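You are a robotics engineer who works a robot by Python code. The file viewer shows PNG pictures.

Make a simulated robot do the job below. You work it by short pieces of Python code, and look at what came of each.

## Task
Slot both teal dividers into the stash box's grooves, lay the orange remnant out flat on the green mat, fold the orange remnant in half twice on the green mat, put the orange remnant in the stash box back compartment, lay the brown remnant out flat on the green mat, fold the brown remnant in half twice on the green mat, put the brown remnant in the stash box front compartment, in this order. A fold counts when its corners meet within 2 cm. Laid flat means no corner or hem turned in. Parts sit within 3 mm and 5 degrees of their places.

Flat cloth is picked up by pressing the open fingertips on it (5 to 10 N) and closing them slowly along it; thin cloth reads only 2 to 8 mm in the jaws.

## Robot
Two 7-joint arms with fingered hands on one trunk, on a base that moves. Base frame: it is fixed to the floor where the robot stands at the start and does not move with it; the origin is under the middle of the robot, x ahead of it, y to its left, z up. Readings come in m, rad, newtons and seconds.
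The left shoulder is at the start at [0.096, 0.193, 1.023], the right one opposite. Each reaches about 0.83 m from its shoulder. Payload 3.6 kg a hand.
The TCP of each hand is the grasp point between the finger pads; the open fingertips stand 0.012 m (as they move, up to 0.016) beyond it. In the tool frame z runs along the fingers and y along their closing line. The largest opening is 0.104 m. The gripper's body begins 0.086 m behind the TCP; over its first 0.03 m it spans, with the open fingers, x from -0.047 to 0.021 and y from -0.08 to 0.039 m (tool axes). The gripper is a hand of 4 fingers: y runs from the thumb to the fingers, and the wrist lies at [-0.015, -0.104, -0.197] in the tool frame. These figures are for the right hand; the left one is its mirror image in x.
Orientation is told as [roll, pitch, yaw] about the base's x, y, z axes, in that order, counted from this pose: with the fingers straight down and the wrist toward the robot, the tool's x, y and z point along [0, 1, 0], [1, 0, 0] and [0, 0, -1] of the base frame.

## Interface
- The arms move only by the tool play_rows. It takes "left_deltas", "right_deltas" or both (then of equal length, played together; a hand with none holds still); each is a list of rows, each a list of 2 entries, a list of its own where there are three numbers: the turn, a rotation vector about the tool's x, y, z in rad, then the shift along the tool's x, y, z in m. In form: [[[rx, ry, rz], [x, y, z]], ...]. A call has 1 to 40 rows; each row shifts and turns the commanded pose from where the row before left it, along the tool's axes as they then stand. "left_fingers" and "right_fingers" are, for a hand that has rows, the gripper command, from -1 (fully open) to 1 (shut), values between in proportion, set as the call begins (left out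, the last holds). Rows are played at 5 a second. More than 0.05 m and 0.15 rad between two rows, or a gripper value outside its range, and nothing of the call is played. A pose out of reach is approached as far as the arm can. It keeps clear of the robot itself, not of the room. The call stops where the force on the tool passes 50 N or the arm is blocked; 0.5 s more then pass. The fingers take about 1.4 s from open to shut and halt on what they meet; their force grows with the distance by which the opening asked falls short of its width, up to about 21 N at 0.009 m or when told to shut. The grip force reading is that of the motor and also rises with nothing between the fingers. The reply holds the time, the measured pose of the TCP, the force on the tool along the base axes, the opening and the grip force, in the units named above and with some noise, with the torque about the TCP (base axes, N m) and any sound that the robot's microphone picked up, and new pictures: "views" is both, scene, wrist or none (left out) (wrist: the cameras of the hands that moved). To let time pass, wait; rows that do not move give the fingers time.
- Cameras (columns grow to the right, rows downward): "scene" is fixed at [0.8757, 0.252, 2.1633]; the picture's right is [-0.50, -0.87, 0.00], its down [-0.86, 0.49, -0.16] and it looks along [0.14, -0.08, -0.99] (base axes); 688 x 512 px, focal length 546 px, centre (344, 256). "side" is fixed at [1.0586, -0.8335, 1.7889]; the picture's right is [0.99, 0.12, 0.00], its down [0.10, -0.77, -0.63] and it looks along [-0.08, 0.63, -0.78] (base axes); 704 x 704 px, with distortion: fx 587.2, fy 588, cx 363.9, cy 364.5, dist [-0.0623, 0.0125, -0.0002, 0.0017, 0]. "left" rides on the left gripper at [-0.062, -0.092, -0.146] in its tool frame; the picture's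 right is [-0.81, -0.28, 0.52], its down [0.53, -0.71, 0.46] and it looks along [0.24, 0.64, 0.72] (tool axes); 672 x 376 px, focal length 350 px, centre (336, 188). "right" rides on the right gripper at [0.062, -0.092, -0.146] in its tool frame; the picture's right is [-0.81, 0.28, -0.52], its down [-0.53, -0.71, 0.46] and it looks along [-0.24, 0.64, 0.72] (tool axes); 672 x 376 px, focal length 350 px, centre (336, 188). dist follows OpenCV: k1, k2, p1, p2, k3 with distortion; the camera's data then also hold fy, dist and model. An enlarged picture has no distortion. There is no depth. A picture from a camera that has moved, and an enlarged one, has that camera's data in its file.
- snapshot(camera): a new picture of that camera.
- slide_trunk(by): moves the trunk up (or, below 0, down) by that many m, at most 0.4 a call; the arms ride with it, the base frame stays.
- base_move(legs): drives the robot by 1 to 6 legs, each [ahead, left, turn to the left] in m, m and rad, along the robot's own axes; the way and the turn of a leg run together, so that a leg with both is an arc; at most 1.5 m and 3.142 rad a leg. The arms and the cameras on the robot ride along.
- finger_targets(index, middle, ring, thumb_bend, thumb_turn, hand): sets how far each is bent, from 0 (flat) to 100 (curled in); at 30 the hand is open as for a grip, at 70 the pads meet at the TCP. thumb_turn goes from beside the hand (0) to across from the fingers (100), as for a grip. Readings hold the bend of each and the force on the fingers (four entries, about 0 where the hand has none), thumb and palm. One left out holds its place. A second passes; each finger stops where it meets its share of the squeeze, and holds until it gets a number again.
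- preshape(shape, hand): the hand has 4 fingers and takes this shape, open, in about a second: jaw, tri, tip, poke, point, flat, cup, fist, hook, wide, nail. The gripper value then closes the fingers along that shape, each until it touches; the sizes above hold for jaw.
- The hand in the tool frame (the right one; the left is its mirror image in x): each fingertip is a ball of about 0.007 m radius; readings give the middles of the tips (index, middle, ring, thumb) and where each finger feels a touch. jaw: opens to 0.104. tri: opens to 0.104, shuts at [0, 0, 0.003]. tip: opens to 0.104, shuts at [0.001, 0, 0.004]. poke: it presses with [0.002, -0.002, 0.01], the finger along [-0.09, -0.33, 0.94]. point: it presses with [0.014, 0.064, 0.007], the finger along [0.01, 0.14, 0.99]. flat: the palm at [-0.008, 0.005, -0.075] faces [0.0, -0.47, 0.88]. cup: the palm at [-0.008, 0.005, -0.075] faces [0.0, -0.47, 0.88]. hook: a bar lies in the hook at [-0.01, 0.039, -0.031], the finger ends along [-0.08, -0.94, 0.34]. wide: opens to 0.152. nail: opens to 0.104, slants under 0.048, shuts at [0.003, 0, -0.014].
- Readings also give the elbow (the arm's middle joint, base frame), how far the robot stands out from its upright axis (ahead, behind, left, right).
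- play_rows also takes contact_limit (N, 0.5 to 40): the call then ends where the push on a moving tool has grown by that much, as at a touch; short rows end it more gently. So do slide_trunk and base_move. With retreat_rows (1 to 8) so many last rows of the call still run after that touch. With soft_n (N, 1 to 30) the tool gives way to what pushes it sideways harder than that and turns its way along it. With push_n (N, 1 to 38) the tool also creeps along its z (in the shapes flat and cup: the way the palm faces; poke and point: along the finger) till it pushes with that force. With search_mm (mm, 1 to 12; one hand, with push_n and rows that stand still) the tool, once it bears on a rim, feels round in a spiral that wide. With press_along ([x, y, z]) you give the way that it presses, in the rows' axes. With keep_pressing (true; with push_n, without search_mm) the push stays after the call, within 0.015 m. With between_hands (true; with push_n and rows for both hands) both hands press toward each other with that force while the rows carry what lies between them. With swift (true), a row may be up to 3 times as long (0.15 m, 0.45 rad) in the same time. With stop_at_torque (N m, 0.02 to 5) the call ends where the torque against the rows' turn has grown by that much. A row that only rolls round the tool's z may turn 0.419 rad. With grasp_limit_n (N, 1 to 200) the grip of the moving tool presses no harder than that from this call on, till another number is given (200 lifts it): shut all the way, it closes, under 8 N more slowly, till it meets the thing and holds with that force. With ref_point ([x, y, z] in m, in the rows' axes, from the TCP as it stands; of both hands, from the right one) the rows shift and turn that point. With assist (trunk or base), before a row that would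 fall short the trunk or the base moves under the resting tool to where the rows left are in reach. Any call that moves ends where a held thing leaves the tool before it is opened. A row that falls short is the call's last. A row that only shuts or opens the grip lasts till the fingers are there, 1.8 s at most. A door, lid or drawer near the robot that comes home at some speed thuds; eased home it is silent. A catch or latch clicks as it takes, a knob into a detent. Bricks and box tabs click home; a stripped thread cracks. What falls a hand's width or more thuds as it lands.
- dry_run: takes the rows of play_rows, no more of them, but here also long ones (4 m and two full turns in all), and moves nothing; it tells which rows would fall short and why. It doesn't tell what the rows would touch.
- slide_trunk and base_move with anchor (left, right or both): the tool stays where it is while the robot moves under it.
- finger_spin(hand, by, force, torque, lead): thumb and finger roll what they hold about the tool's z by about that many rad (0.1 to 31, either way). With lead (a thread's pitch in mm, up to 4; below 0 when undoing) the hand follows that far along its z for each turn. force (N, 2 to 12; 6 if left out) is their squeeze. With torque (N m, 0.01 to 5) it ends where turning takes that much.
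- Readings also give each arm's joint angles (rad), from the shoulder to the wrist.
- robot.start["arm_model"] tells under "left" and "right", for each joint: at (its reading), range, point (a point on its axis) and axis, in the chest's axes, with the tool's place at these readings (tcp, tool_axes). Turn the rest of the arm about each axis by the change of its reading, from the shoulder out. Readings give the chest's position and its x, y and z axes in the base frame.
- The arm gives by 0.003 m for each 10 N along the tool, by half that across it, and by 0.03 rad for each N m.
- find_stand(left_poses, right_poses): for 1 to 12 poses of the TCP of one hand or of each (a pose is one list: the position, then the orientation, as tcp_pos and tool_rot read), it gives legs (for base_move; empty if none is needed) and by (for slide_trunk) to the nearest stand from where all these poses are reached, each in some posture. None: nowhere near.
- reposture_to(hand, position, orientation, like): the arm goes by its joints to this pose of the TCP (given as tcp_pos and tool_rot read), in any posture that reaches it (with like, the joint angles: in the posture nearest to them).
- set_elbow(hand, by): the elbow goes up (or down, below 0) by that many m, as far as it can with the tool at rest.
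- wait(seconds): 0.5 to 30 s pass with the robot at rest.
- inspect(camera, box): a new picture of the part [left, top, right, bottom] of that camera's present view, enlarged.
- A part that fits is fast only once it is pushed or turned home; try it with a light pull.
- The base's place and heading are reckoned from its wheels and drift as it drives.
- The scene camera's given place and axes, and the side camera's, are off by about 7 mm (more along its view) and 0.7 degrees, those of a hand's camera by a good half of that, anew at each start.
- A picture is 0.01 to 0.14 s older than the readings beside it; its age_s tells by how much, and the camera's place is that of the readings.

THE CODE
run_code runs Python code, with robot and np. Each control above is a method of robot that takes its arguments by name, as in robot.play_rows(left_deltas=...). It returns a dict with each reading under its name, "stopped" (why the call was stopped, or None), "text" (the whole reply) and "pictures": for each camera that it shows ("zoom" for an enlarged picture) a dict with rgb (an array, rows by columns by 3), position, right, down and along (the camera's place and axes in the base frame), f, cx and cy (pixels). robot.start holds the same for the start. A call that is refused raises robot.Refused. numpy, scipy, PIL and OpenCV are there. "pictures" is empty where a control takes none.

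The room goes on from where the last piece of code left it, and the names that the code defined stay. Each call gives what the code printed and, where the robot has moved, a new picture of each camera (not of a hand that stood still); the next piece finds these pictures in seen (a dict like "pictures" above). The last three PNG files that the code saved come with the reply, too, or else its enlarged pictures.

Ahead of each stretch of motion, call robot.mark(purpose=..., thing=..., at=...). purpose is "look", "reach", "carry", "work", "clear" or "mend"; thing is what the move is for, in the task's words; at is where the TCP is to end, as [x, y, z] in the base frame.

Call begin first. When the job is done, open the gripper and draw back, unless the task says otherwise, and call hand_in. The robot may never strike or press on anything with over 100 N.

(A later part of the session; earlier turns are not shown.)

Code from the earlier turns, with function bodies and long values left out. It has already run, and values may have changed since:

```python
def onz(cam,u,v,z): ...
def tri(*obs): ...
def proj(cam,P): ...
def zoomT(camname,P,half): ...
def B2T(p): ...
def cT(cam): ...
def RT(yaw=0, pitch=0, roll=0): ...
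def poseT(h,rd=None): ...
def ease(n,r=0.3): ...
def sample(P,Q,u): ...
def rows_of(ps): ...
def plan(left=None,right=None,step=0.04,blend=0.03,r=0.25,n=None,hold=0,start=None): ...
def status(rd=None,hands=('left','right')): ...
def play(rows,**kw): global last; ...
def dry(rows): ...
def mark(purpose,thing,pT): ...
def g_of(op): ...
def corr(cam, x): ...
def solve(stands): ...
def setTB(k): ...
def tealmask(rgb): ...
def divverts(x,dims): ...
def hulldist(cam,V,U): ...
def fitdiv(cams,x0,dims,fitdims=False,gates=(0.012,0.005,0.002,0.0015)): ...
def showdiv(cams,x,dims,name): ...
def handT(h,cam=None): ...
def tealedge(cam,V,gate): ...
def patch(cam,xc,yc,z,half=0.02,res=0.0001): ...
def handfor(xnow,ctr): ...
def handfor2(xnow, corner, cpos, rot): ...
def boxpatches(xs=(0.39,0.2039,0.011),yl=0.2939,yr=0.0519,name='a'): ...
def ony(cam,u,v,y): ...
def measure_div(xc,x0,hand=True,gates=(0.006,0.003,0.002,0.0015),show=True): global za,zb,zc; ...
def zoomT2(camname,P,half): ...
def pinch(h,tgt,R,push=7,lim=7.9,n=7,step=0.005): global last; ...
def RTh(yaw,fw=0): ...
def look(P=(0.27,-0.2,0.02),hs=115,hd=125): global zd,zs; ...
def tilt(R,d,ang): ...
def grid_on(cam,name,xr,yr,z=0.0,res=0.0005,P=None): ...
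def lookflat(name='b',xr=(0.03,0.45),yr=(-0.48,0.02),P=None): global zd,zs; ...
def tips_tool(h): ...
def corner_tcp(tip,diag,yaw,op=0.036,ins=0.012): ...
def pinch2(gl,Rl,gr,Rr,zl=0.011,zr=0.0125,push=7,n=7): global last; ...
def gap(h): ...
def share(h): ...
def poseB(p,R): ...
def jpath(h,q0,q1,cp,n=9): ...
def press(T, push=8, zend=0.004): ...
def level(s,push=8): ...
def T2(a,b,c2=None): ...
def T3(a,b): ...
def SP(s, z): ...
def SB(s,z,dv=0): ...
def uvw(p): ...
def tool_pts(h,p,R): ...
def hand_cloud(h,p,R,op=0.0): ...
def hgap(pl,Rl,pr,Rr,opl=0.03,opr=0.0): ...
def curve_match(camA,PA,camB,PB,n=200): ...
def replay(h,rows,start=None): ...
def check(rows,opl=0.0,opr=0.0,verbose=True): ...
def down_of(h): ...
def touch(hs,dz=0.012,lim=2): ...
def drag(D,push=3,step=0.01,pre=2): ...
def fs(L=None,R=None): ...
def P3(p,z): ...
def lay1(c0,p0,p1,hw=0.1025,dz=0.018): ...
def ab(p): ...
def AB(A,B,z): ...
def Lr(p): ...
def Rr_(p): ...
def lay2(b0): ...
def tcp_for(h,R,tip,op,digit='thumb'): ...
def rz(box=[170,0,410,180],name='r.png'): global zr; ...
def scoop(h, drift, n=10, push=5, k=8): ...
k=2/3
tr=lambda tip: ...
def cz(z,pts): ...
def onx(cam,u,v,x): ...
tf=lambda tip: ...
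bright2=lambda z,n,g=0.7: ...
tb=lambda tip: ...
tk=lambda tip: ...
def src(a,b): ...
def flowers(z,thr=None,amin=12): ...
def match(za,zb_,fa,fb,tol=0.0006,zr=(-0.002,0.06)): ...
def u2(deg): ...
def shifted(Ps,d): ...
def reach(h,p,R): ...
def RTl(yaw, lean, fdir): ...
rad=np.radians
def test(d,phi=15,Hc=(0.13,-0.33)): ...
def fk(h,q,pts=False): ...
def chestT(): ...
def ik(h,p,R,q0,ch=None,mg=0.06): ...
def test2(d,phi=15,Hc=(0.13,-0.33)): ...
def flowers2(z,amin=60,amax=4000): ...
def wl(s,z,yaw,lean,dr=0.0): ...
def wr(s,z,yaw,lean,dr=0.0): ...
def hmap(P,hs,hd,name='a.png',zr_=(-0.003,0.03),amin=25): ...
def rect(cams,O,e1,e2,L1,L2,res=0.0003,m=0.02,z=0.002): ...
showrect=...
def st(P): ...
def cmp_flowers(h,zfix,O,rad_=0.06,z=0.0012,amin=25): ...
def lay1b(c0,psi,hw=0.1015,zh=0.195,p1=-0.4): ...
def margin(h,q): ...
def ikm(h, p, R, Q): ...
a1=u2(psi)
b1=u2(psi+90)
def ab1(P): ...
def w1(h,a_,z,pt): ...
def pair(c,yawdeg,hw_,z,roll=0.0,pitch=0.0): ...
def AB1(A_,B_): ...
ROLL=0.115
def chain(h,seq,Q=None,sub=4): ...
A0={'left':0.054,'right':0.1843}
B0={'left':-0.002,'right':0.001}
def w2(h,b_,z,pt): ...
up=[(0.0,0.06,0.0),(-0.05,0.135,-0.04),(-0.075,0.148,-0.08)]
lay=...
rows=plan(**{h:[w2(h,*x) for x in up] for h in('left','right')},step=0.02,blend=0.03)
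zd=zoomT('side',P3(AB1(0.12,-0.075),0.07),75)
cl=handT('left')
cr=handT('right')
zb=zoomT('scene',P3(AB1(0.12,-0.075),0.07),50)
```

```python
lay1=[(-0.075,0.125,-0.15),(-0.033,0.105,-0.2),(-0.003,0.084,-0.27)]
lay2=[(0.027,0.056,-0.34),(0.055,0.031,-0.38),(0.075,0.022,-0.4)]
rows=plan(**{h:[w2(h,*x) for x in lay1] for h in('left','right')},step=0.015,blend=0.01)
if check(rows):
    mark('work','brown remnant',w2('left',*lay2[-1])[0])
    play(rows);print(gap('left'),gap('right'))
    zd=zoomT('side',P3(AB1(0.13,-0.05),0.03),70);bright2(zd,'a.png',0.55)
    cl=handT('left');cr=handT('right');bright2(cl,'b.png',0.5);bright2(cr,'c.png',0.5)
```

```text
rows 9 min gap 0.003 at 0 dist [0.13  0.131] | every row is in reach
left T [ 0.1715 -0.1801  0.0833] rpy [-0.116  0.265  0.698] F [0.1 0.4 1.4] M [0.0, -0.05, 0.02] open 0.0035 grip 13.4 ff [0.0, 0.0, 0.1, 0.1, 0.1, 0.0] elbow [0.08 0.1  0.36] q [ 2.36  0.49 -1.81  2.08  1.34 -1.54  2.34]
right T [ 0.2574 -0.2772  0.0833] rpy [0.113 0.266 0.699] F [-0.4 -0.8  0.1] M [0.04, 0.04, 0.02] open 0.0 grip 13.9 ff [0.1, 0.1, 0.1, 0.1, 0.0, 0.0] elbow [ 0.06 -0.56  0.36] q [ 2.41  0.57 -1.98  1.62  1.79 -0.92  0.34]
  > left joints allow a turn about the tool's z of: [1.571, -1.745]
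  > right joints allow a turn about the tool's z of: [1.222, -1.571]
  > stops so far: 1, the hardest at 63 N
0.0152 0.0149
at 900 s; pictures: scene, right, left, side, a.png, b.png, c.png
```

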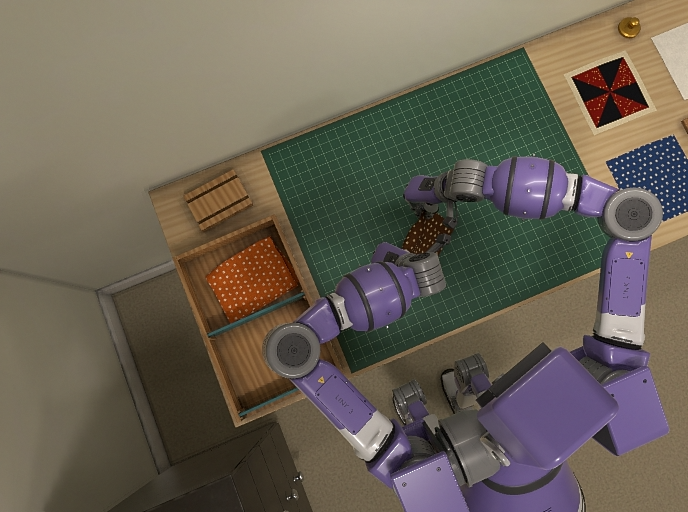

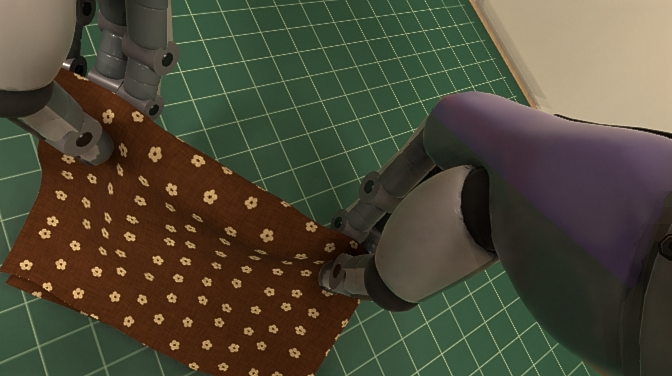

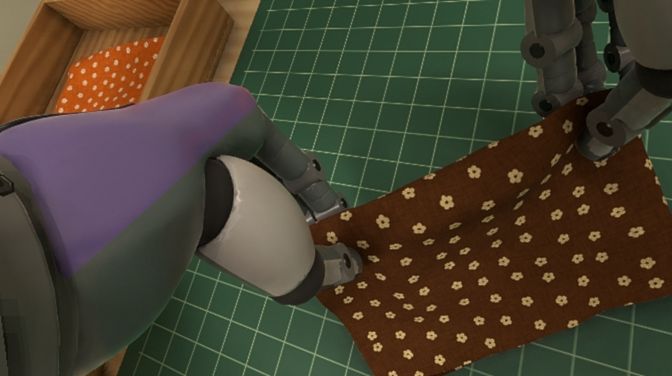

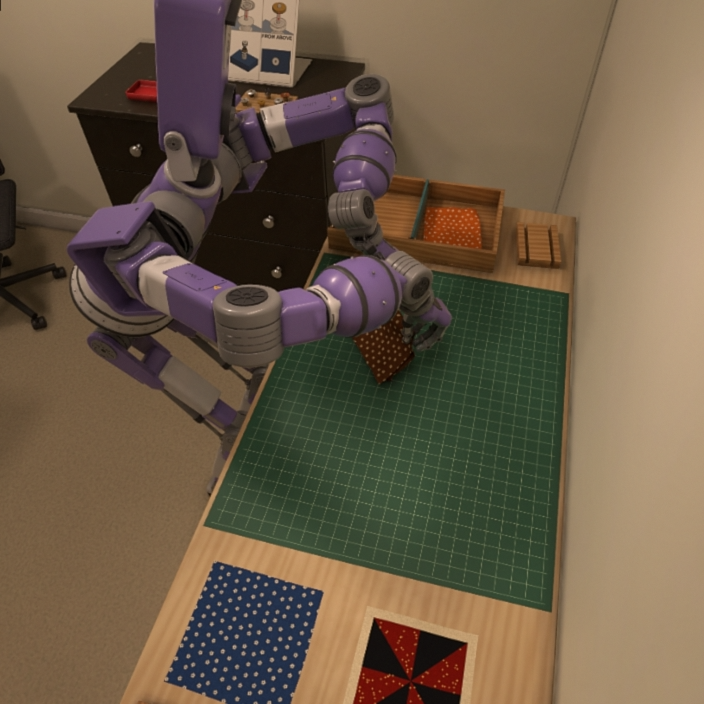

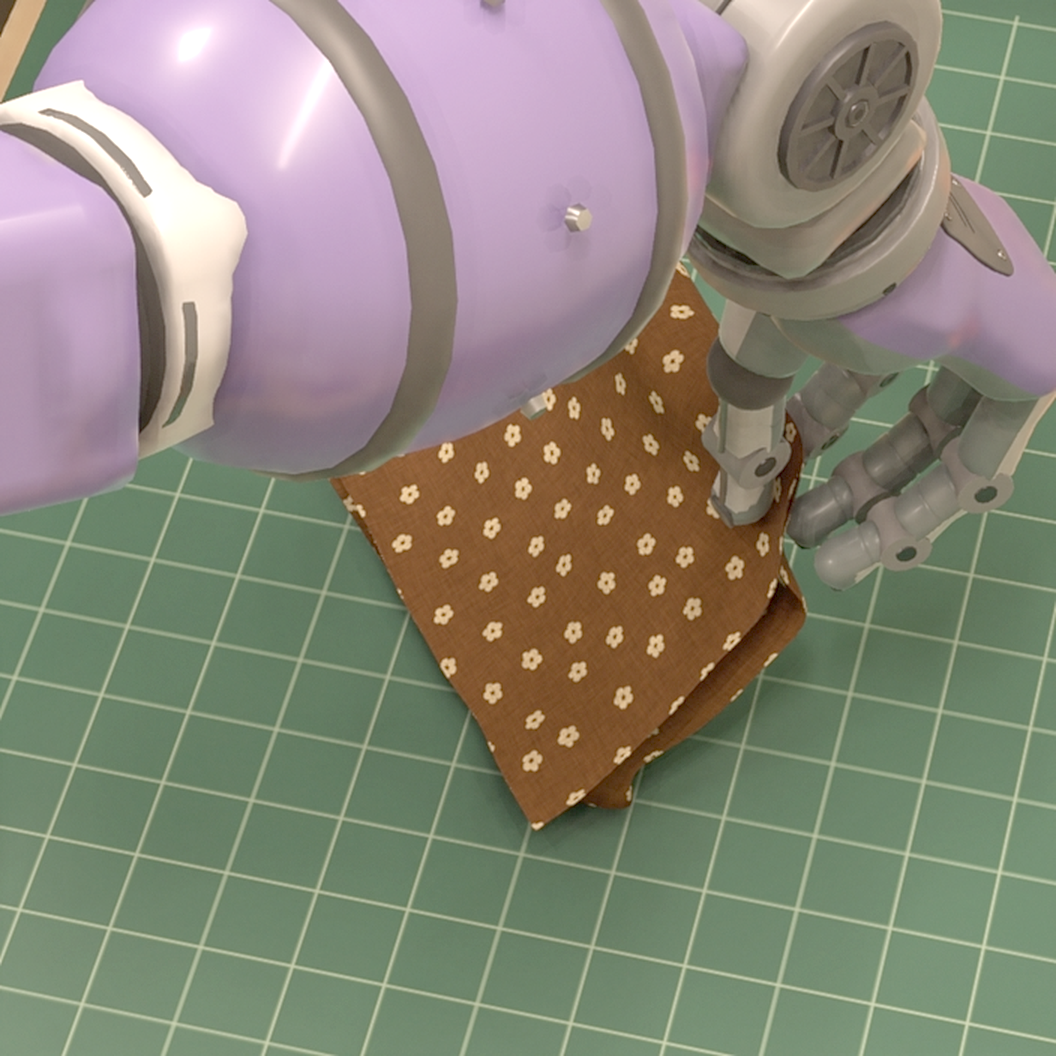

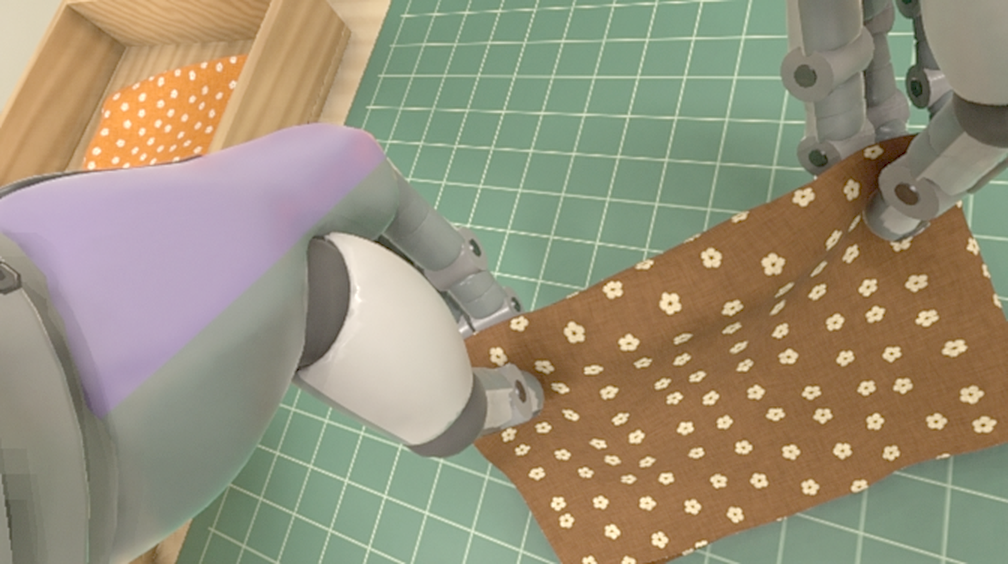

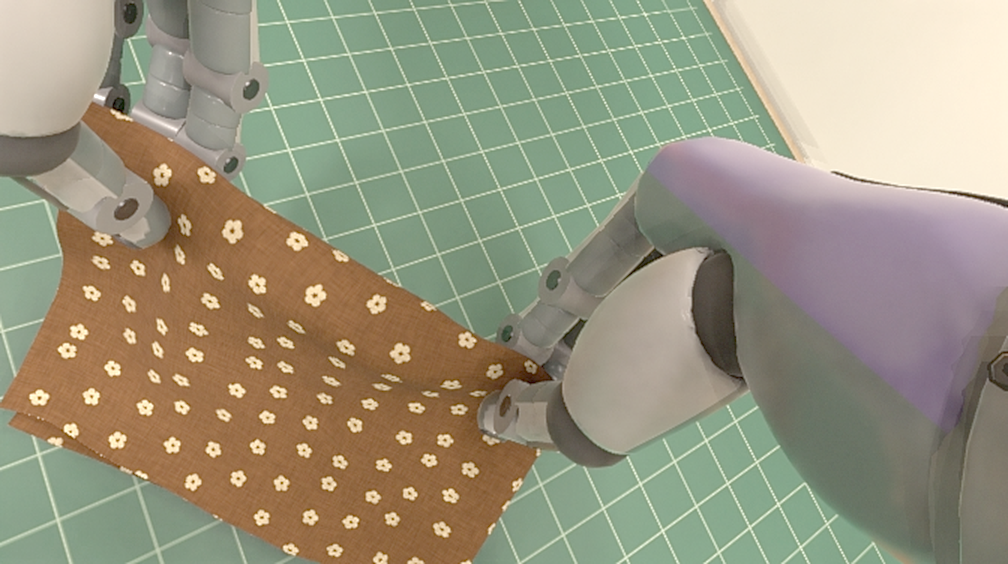

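```python
rows=plan(**{h:[w2(h,*x) for x in lay2] for h in('left','right')},step=0.015,blend=0.01)
if check(rows):
    play(rows);print(gap('left'),gap('right'))
    P=P3(AB1(0.12,0.02),0.004)
    zA=zoomT('scene',P,70);zB=zoomT('side',P,70)
    showrect([zA,zB],AB1(0.02,-0.06),a1,b1,0.2,0.16,z=0.005,res=0.00025)
    cr=handT('right');bright2(cr,'c.png',0.5)
```

```text
rows 9 min gap 0.003 at 0 dist [0.13 0.13] | every row is in reach
left T [ 0.2287 -0.1288  0.0218] rpy [-0.11   0.405  0.704] F [ 0.5 -0.1  0.1] M [0.03, -0.01, -0.02] open 0.0029 grip 13.8 ff [0.0, 0.0, 0.1, 0.0, 0.0, 0.0] elbow [0.06 0.14 0.31] q [ 2.23  0.61 -1.87  1.83  1.33 -1.32  2.02]
right T [ 0.3173 -0.2261  0.0206] rpy [0.116 0.398 0.695] F [ 0.2 -0.4  0.5] M [0.01, 0.01, -0.04] open 0.0 grip 13.6 ff [0.0, 0.0, 0.0, 0.0, 0.0, 0.0] elbow [ 0.1  -0.44  0.31] q [ 2.21  0.2  -1.95  1.02  1.92 -1.05  0.1 ]
  > left joints allow a turn about the tool's z of: [1.222, -2.094]
  > right joints allow a turn about the tool's z of: [0.873, -0.524]
  > stops so far: 1, the hardest at 63 N
0.015 0.0149
at 902 s; pictures: scene, right, left, side, a.png, b.png, c.png
```

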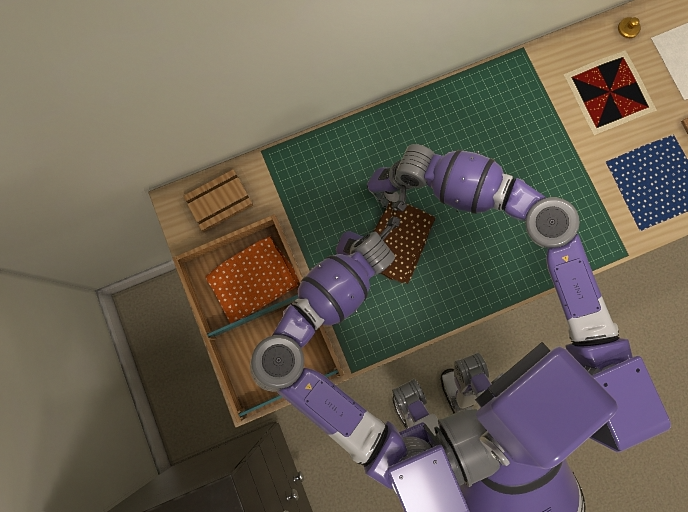

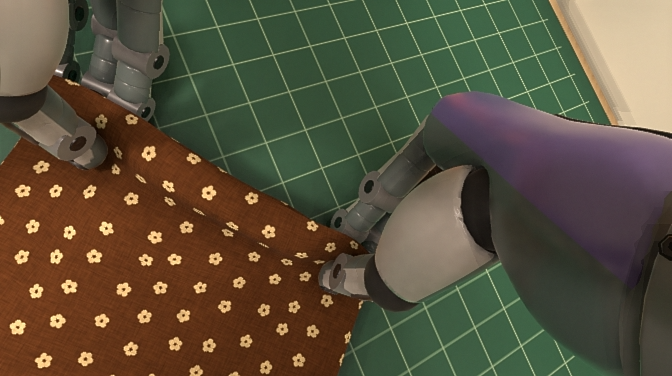

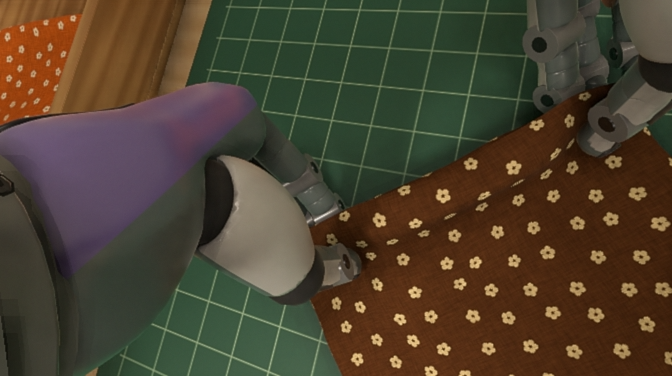

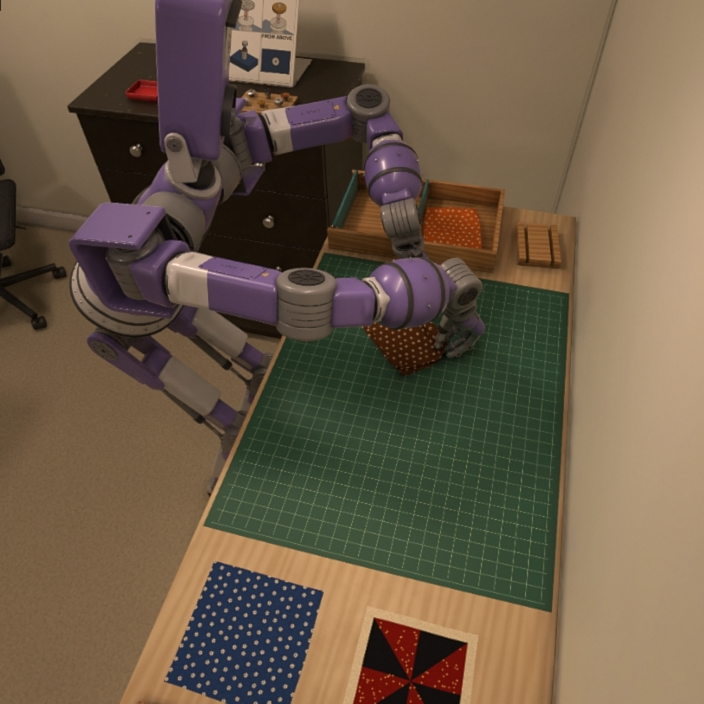

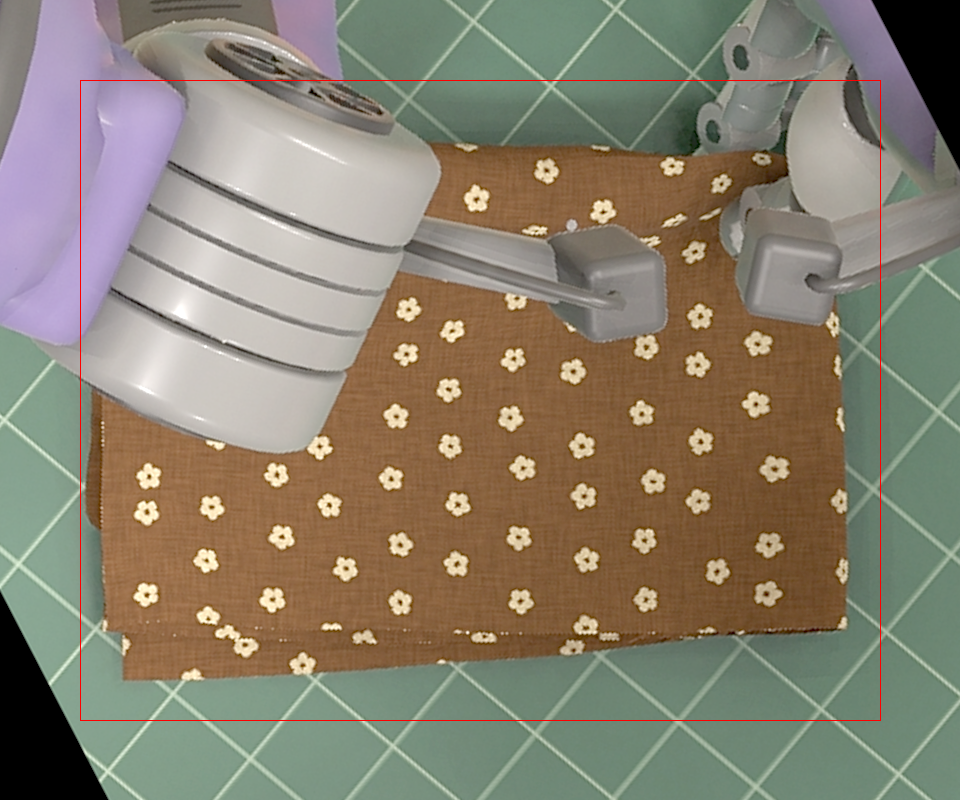

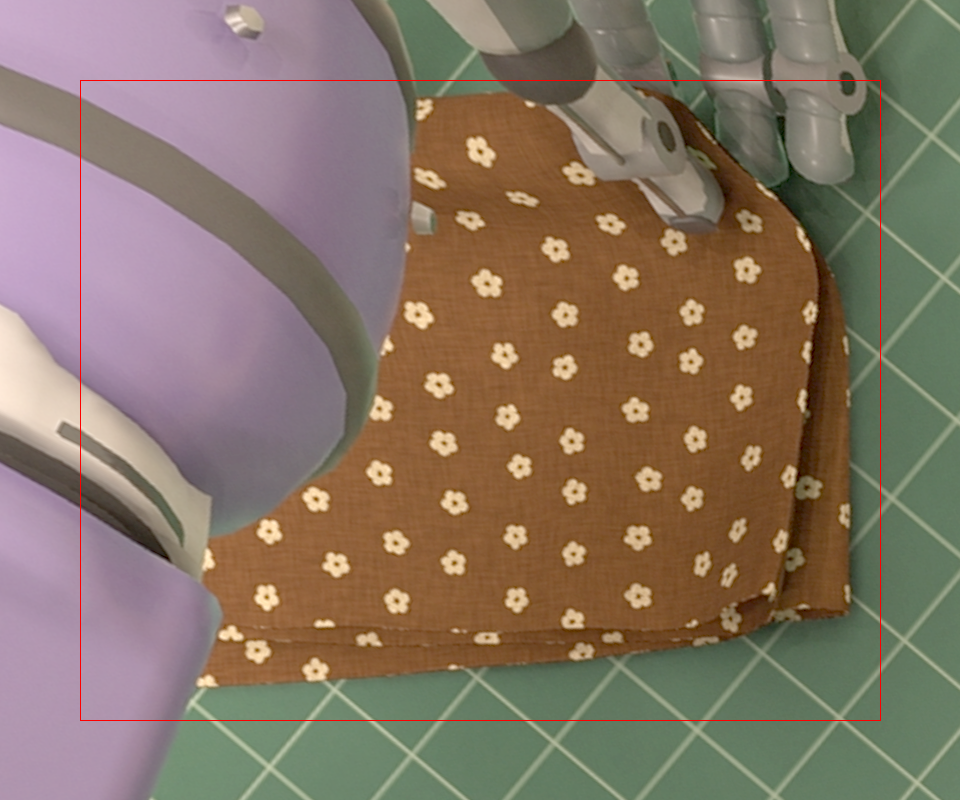

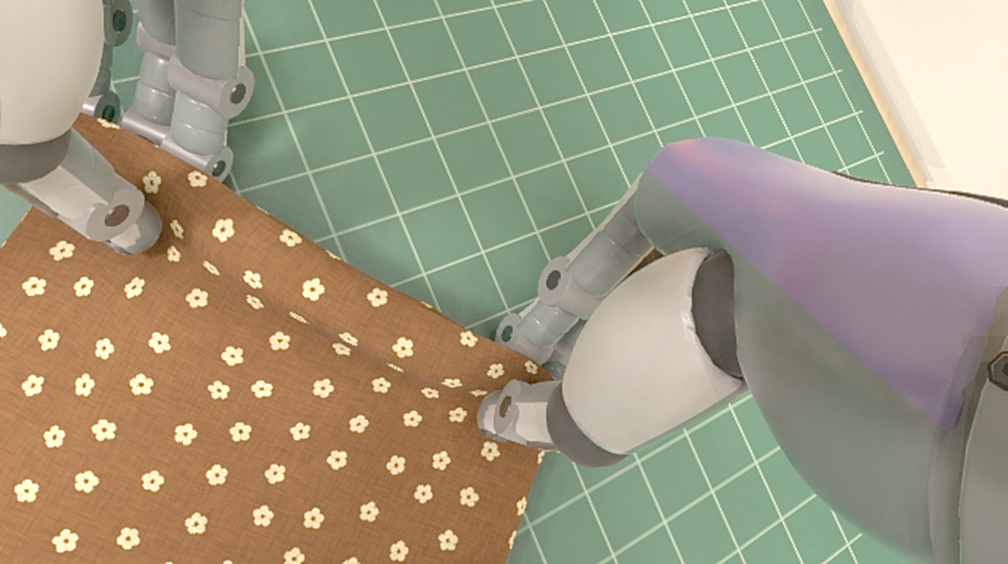

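```python
z1=zoomT('scene',P3(AB1(0.035,-0.02),0.004),20);bright2(z1,'a.png',0.5)
z2=zoomT('side',P3(AB1(0.06,-0.04),0.004),26);bright2(z2,'b.png',0.5)
cl=handT('left');bright2(cl,'c.png',0.5)
print(proj(cl,P3(AB1(0.025,-0.012),0.004)),proj(cr,P3(AB1(0.025,-0.012),0.004)))
```

```text
[[362.8066 430.5319]] [[-77.9975 277.0187]]
at 902 s; pictures: a.png, b.png, c.png
```

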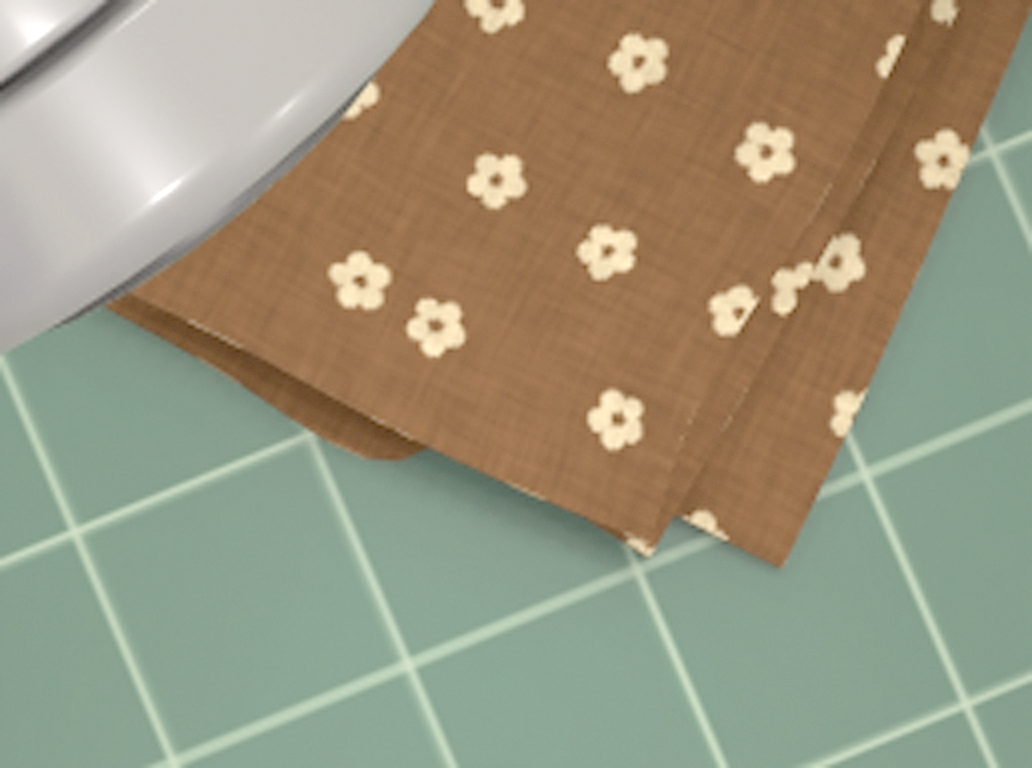

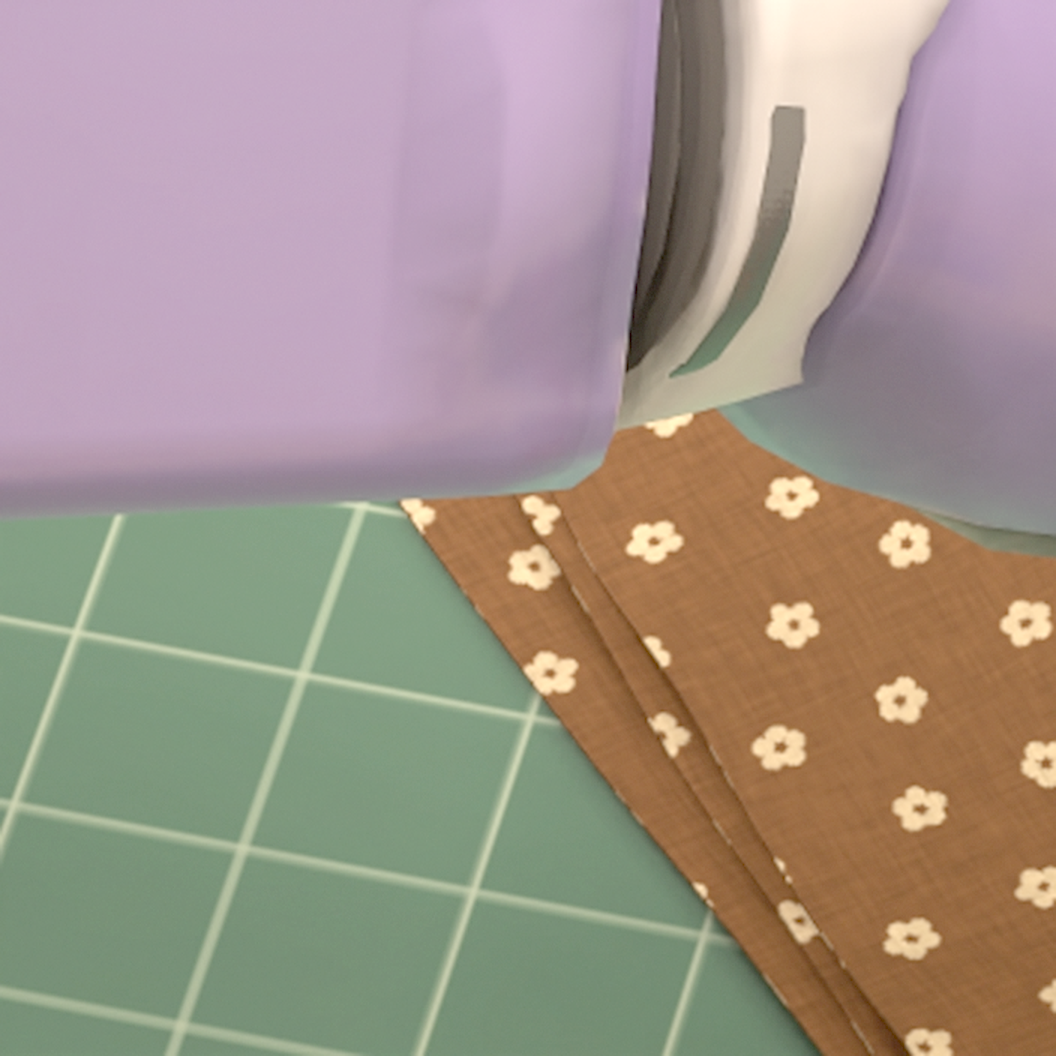

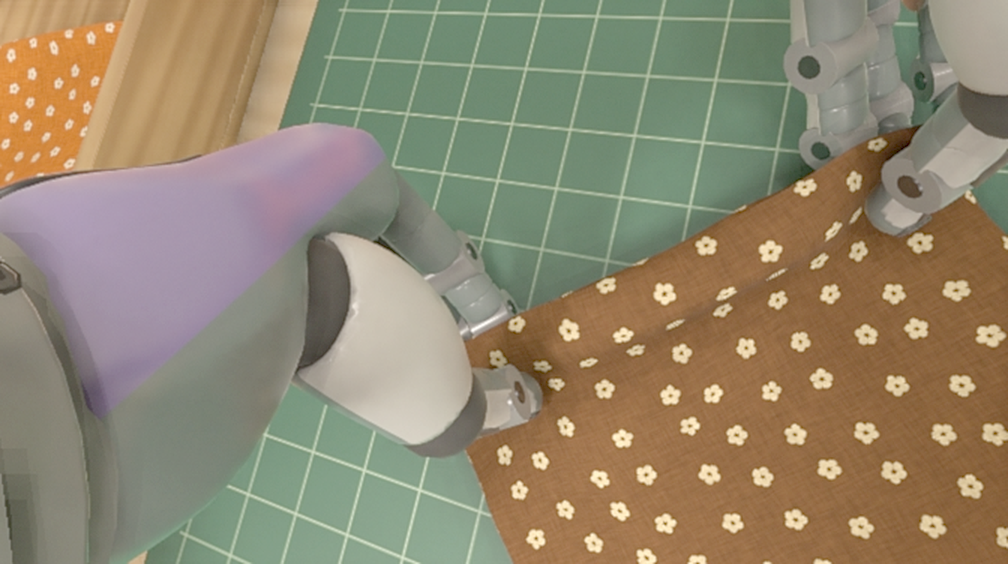

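```python
def w3(h,da,b_,z,pt): return (P3(AB1(A0[h]+da,b_+B0[h]),z),RT(rad(40),pt,-ROLL if h=='left' else ROLL))
dr=[(0.008,0.115,0.026,-0.25)]
rows=plan(**{h:[w3(h,*x) for x in dr] for h in('left','right')},step=0.01)
if check(rows):
    mark('mend','brown remnant',w3('left',*dr[-1])[0])
    play(rows);print(gap('left'),gap('right'))
    P=P3(AB1(0.12,0.06),0.004)
    zA=zoomT('scene',P,70);zB=zoomT('side',P,70)
    showrect([zA,zB],AB1(0.02,-0.02),a1,b1,0.2,0.16,z=0.005,res=0.00025)
    z1=zoomT('scene',P3(AB1(0.04,0.02),0.004),20);bright2(z1,'c.png',0.5)
```

```text
rows 7 min gap 0.003 at 5 dist [0.13  0.131] | every row is in reach
left T [ 0.2681 -0.1113  0.0263] rpy [-0.111  0.255  0.699] F [-1.2  0.9  0.5] M [-0.03, -0.02, 0.0] open 0.0029 grip 14.0 ff [0.0, 0.1, 0.0, 0.1, 0.0, 0.0] elbow [0.07 0.12 0.32] q [ 2.25  0.58 -1.9   1.77  1.2  -1.34  2.02]
right T [ 0.3527 -0.2083  0.0255] rpy [0.119 0.251 0.697] F [-0.4  0.  -0.5] M [-0.01, 0.01, 0.03] open 0.0 grip 14.1 ff [0.1, 0.0, 0.0, 0.0, 0.0, 0.1] elbow [ 0.11 -0.44  0.3 ] q [ 2.17  0.19 -1.89  0.94  1.89 -0.95  0.04]
  > left joints allow a turn about the tool's z of: [1.222, -1.92]
  > right joints allow a turn about the tool's z of: [1.047, -0.349]
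  > stops so far: 1, the hardest at 63 N
0.015 0.0149
at 904 s; pictures: scene, right, left, side, a.png, b.png, c.png
```

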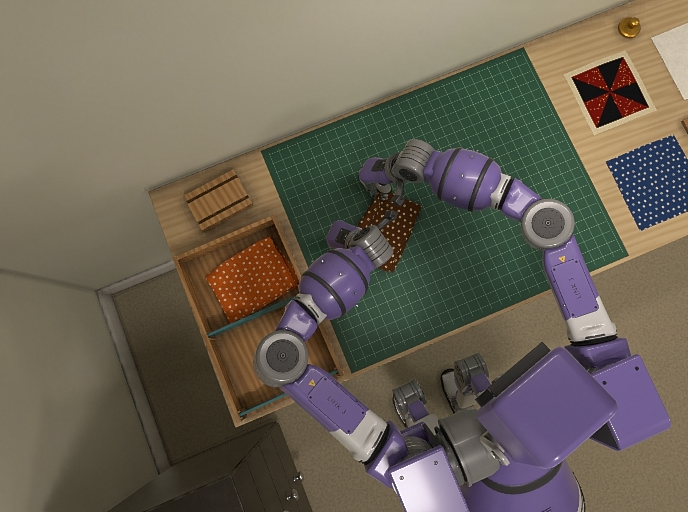

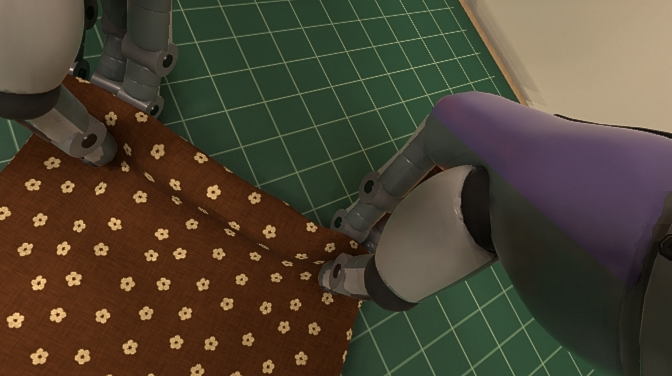

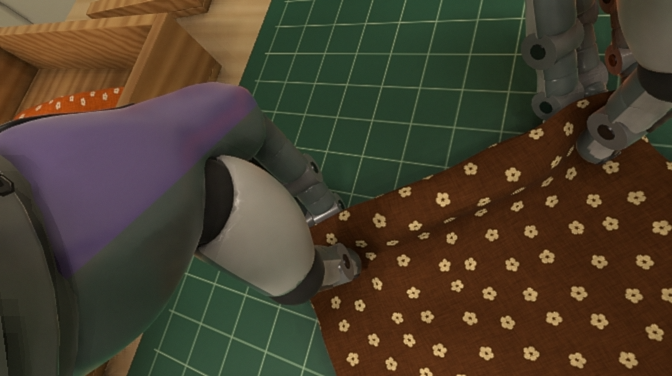

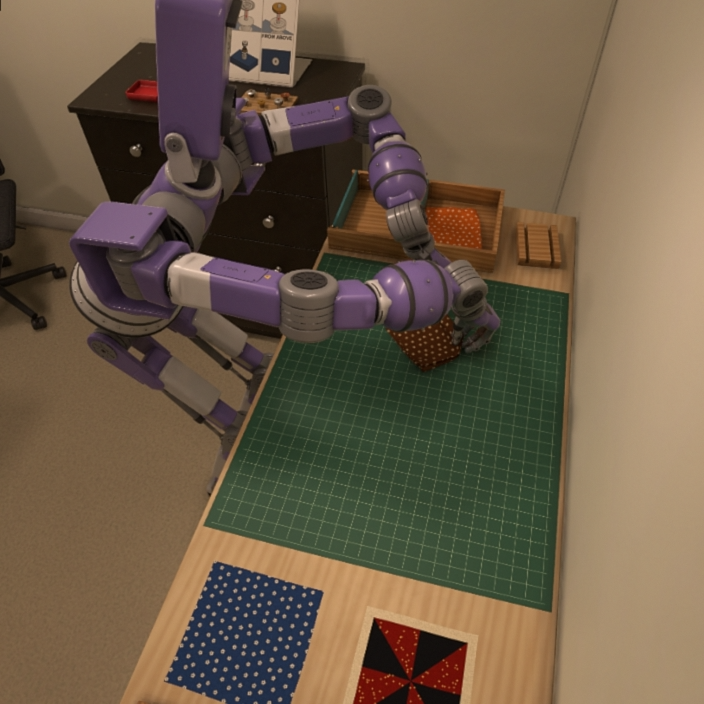

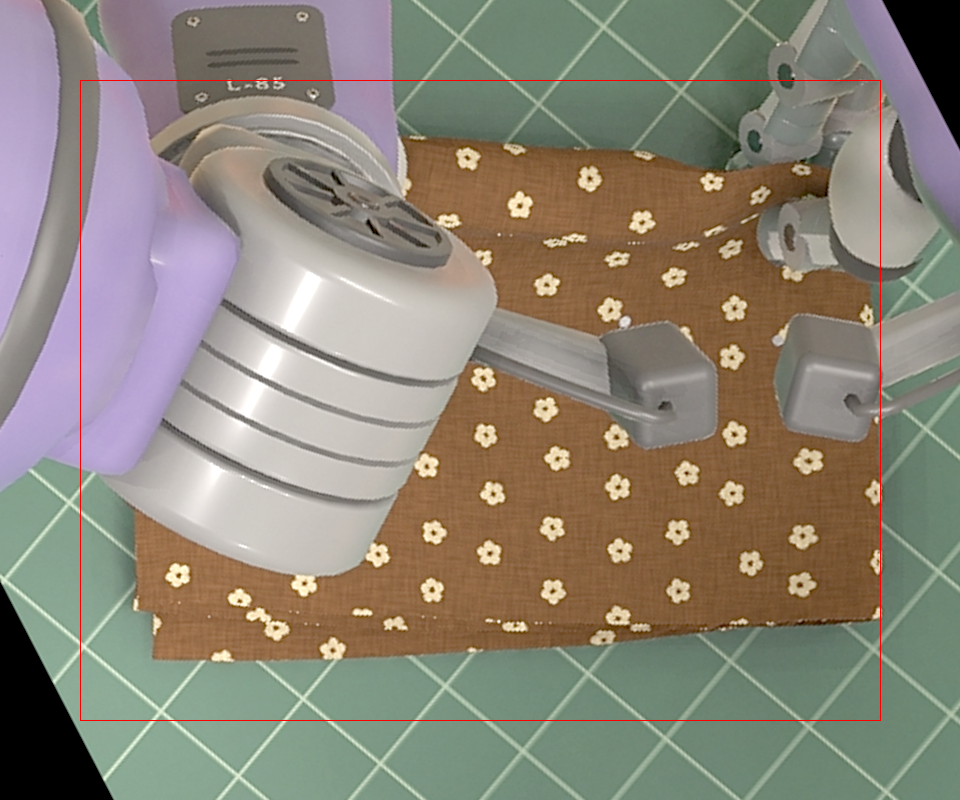

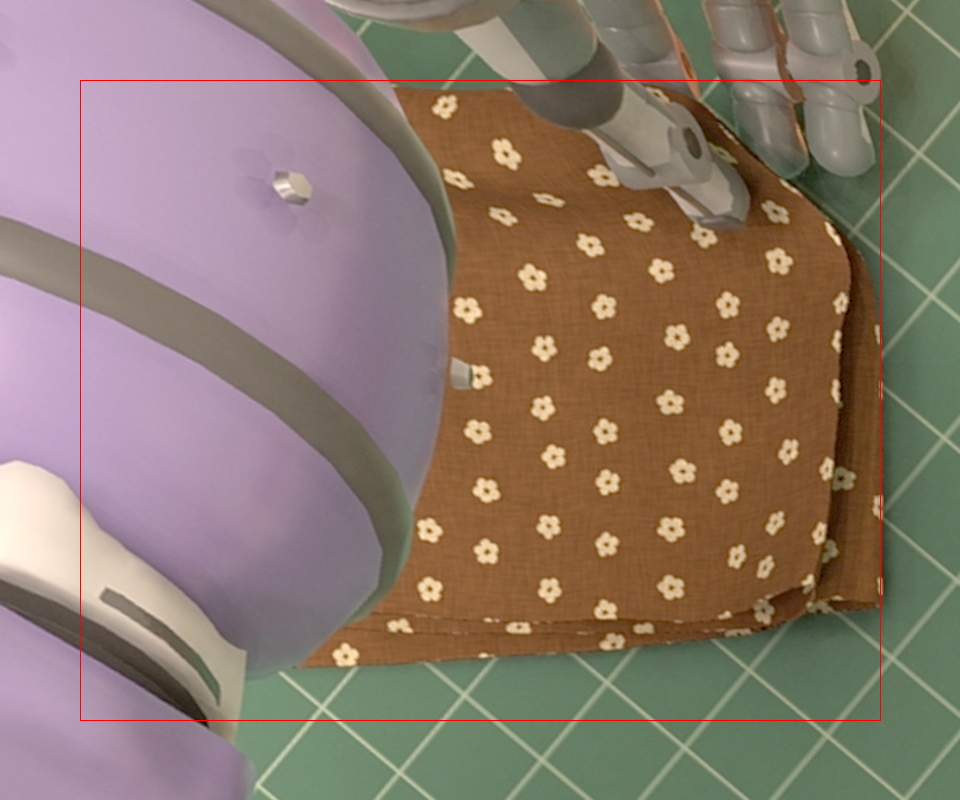

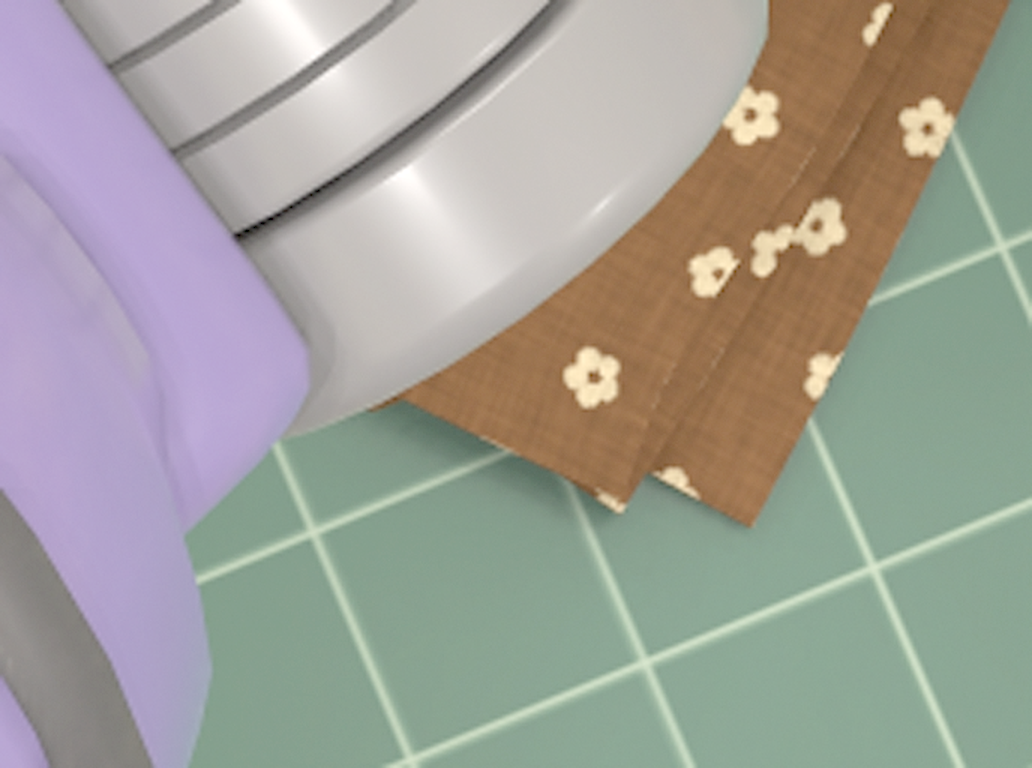

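```python
up2=[(0.008,0.103,0.08,-0.2),(0.006,0.088,0.132,-0.15),(0.0,0.05,0.142,-0.12),(-0.03,-0.11,0.137,-0.15)]
ramp=[(-0.03,-0.105,0.123,-0.18),(-0.005,0.0,0.101,-0.25),(0.003,0.04,0.082,-0.3)]
fin=[(0.004,0.072,0.055,-0.32),(0.004,0.098,0.031,-0.33),(0.004,0.112,0.022,-0.35)]
ok2=check(plan(**{h:[w3(h,*x) for x in up2+ramp+fin] for h in('left','right')},step=0.03,blend=0.01))
rows=plan(**{h:[w3(h,*x) for x in up2] for h in('left','right')},step=0.025,blend=0.03)
ok=check(rows)
for h in('left','right'):
    print(h,[(float(o_[1]),float(o_[2]),o_[3]) for o_ in chain(h,[w3(h,*x) for x in up2+ramp+fin],sub=1)])
```

```text
rows 24 min gap 0.002 at 0 dist [0.129 0.13 ] | every row is in reach
rows 16 min gap 0.002 at 0 dist [0.129 0.13 ] | every row is in reach
left [(0.0, 0.56, 6), (0.0, 0.46, 6), (0.0, 0.39, 6), (0.0, 0.22, 4), (0.0, 0.22, 4), (0.0, 0.42, 4), (0.0, 0.54, 4), (0.0, 0.63, 1), (0.0, 0.63, 3), (0.0, 0.64, 3)]
right [(0.0, 0.56, 4), (0.0, 0.61, 1), (0.0, 0.55, 1), (0.0, 0.35, 4), (0.0, 0.38, 4), (0.0, 0.6, 1), (0.0, 0.67, 1), (0.0, 0.61, 4), (0.0, 0.39, 4), (0.0, 0.21, 4)]
at 904 s; pictures: scene, side
```

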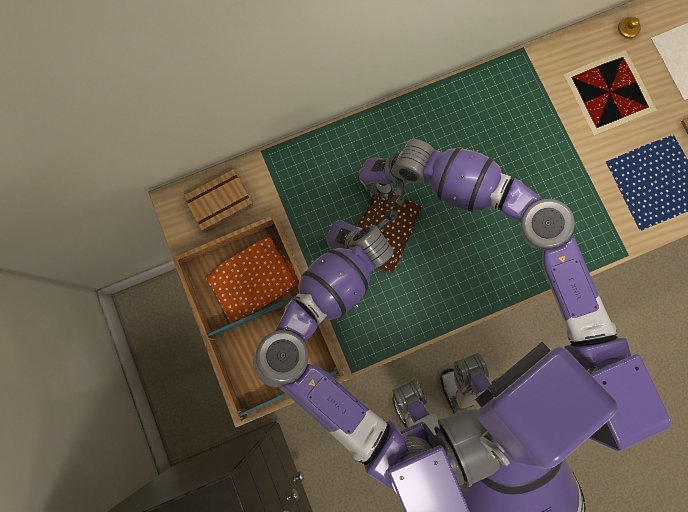

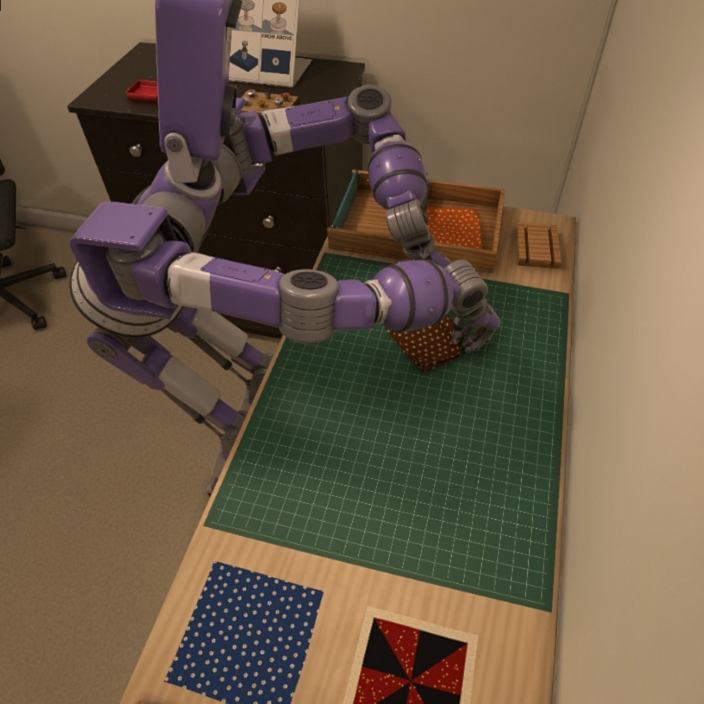

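```python
mark('mend','brown remnant',w3('left',*up2[-1])[0])
play(rows);print(gap('left'),gap('right'))
zd=zoomT('side',P3(AB1(0.06,-0.11),0.05),60);bright2(zd,'a.png',0.55)
cl=handT('left');cr=handT('right');bright2(cl,'b.png',0.5);bright2(cr,'c.png',0.5)
```

```text
left T [ 0.0677 -0.2255  0.1343] rpy [-0.119  0.145  0.699] F [-0.9  0.2 -0.3] M [0.0, -0.01, 0.0] open 0.0029 grip 14.2 ff [0.1, 0.1, 0.0, 0.0, 0.0, 0.1] elbow [0.08 0.02 0.41] q [ 2.5   0.23 -1.67  2.31  1.54 -1.74  2.77]
right T [ 0.1564 -0.3242  0.1377] rpy [0.113 0.152 0.698] F [-0.1  0.3 -0.2] M [-0.04, 0.0, 0.01] open 0.0 grip 14.3 ff [0.1, 0.0, 0.0, 0.0, 0.0, 0.1] elbow [-0.02 -0.65  0.38] q [ 2.6   0.96 -1.96  2.16  1.65 -0.95  0.54]
  > left joints allow a turn about the tool's z of: [0.524, -0.349]
  > right joints allow a turn about the tool's z of: [2.967, -3.316]
  > stops so far: 1, the hardest at 63 N
0.015 0.0149
at 909 s; pictures: scene, right, left, side, a.png, b.png, c.png
```

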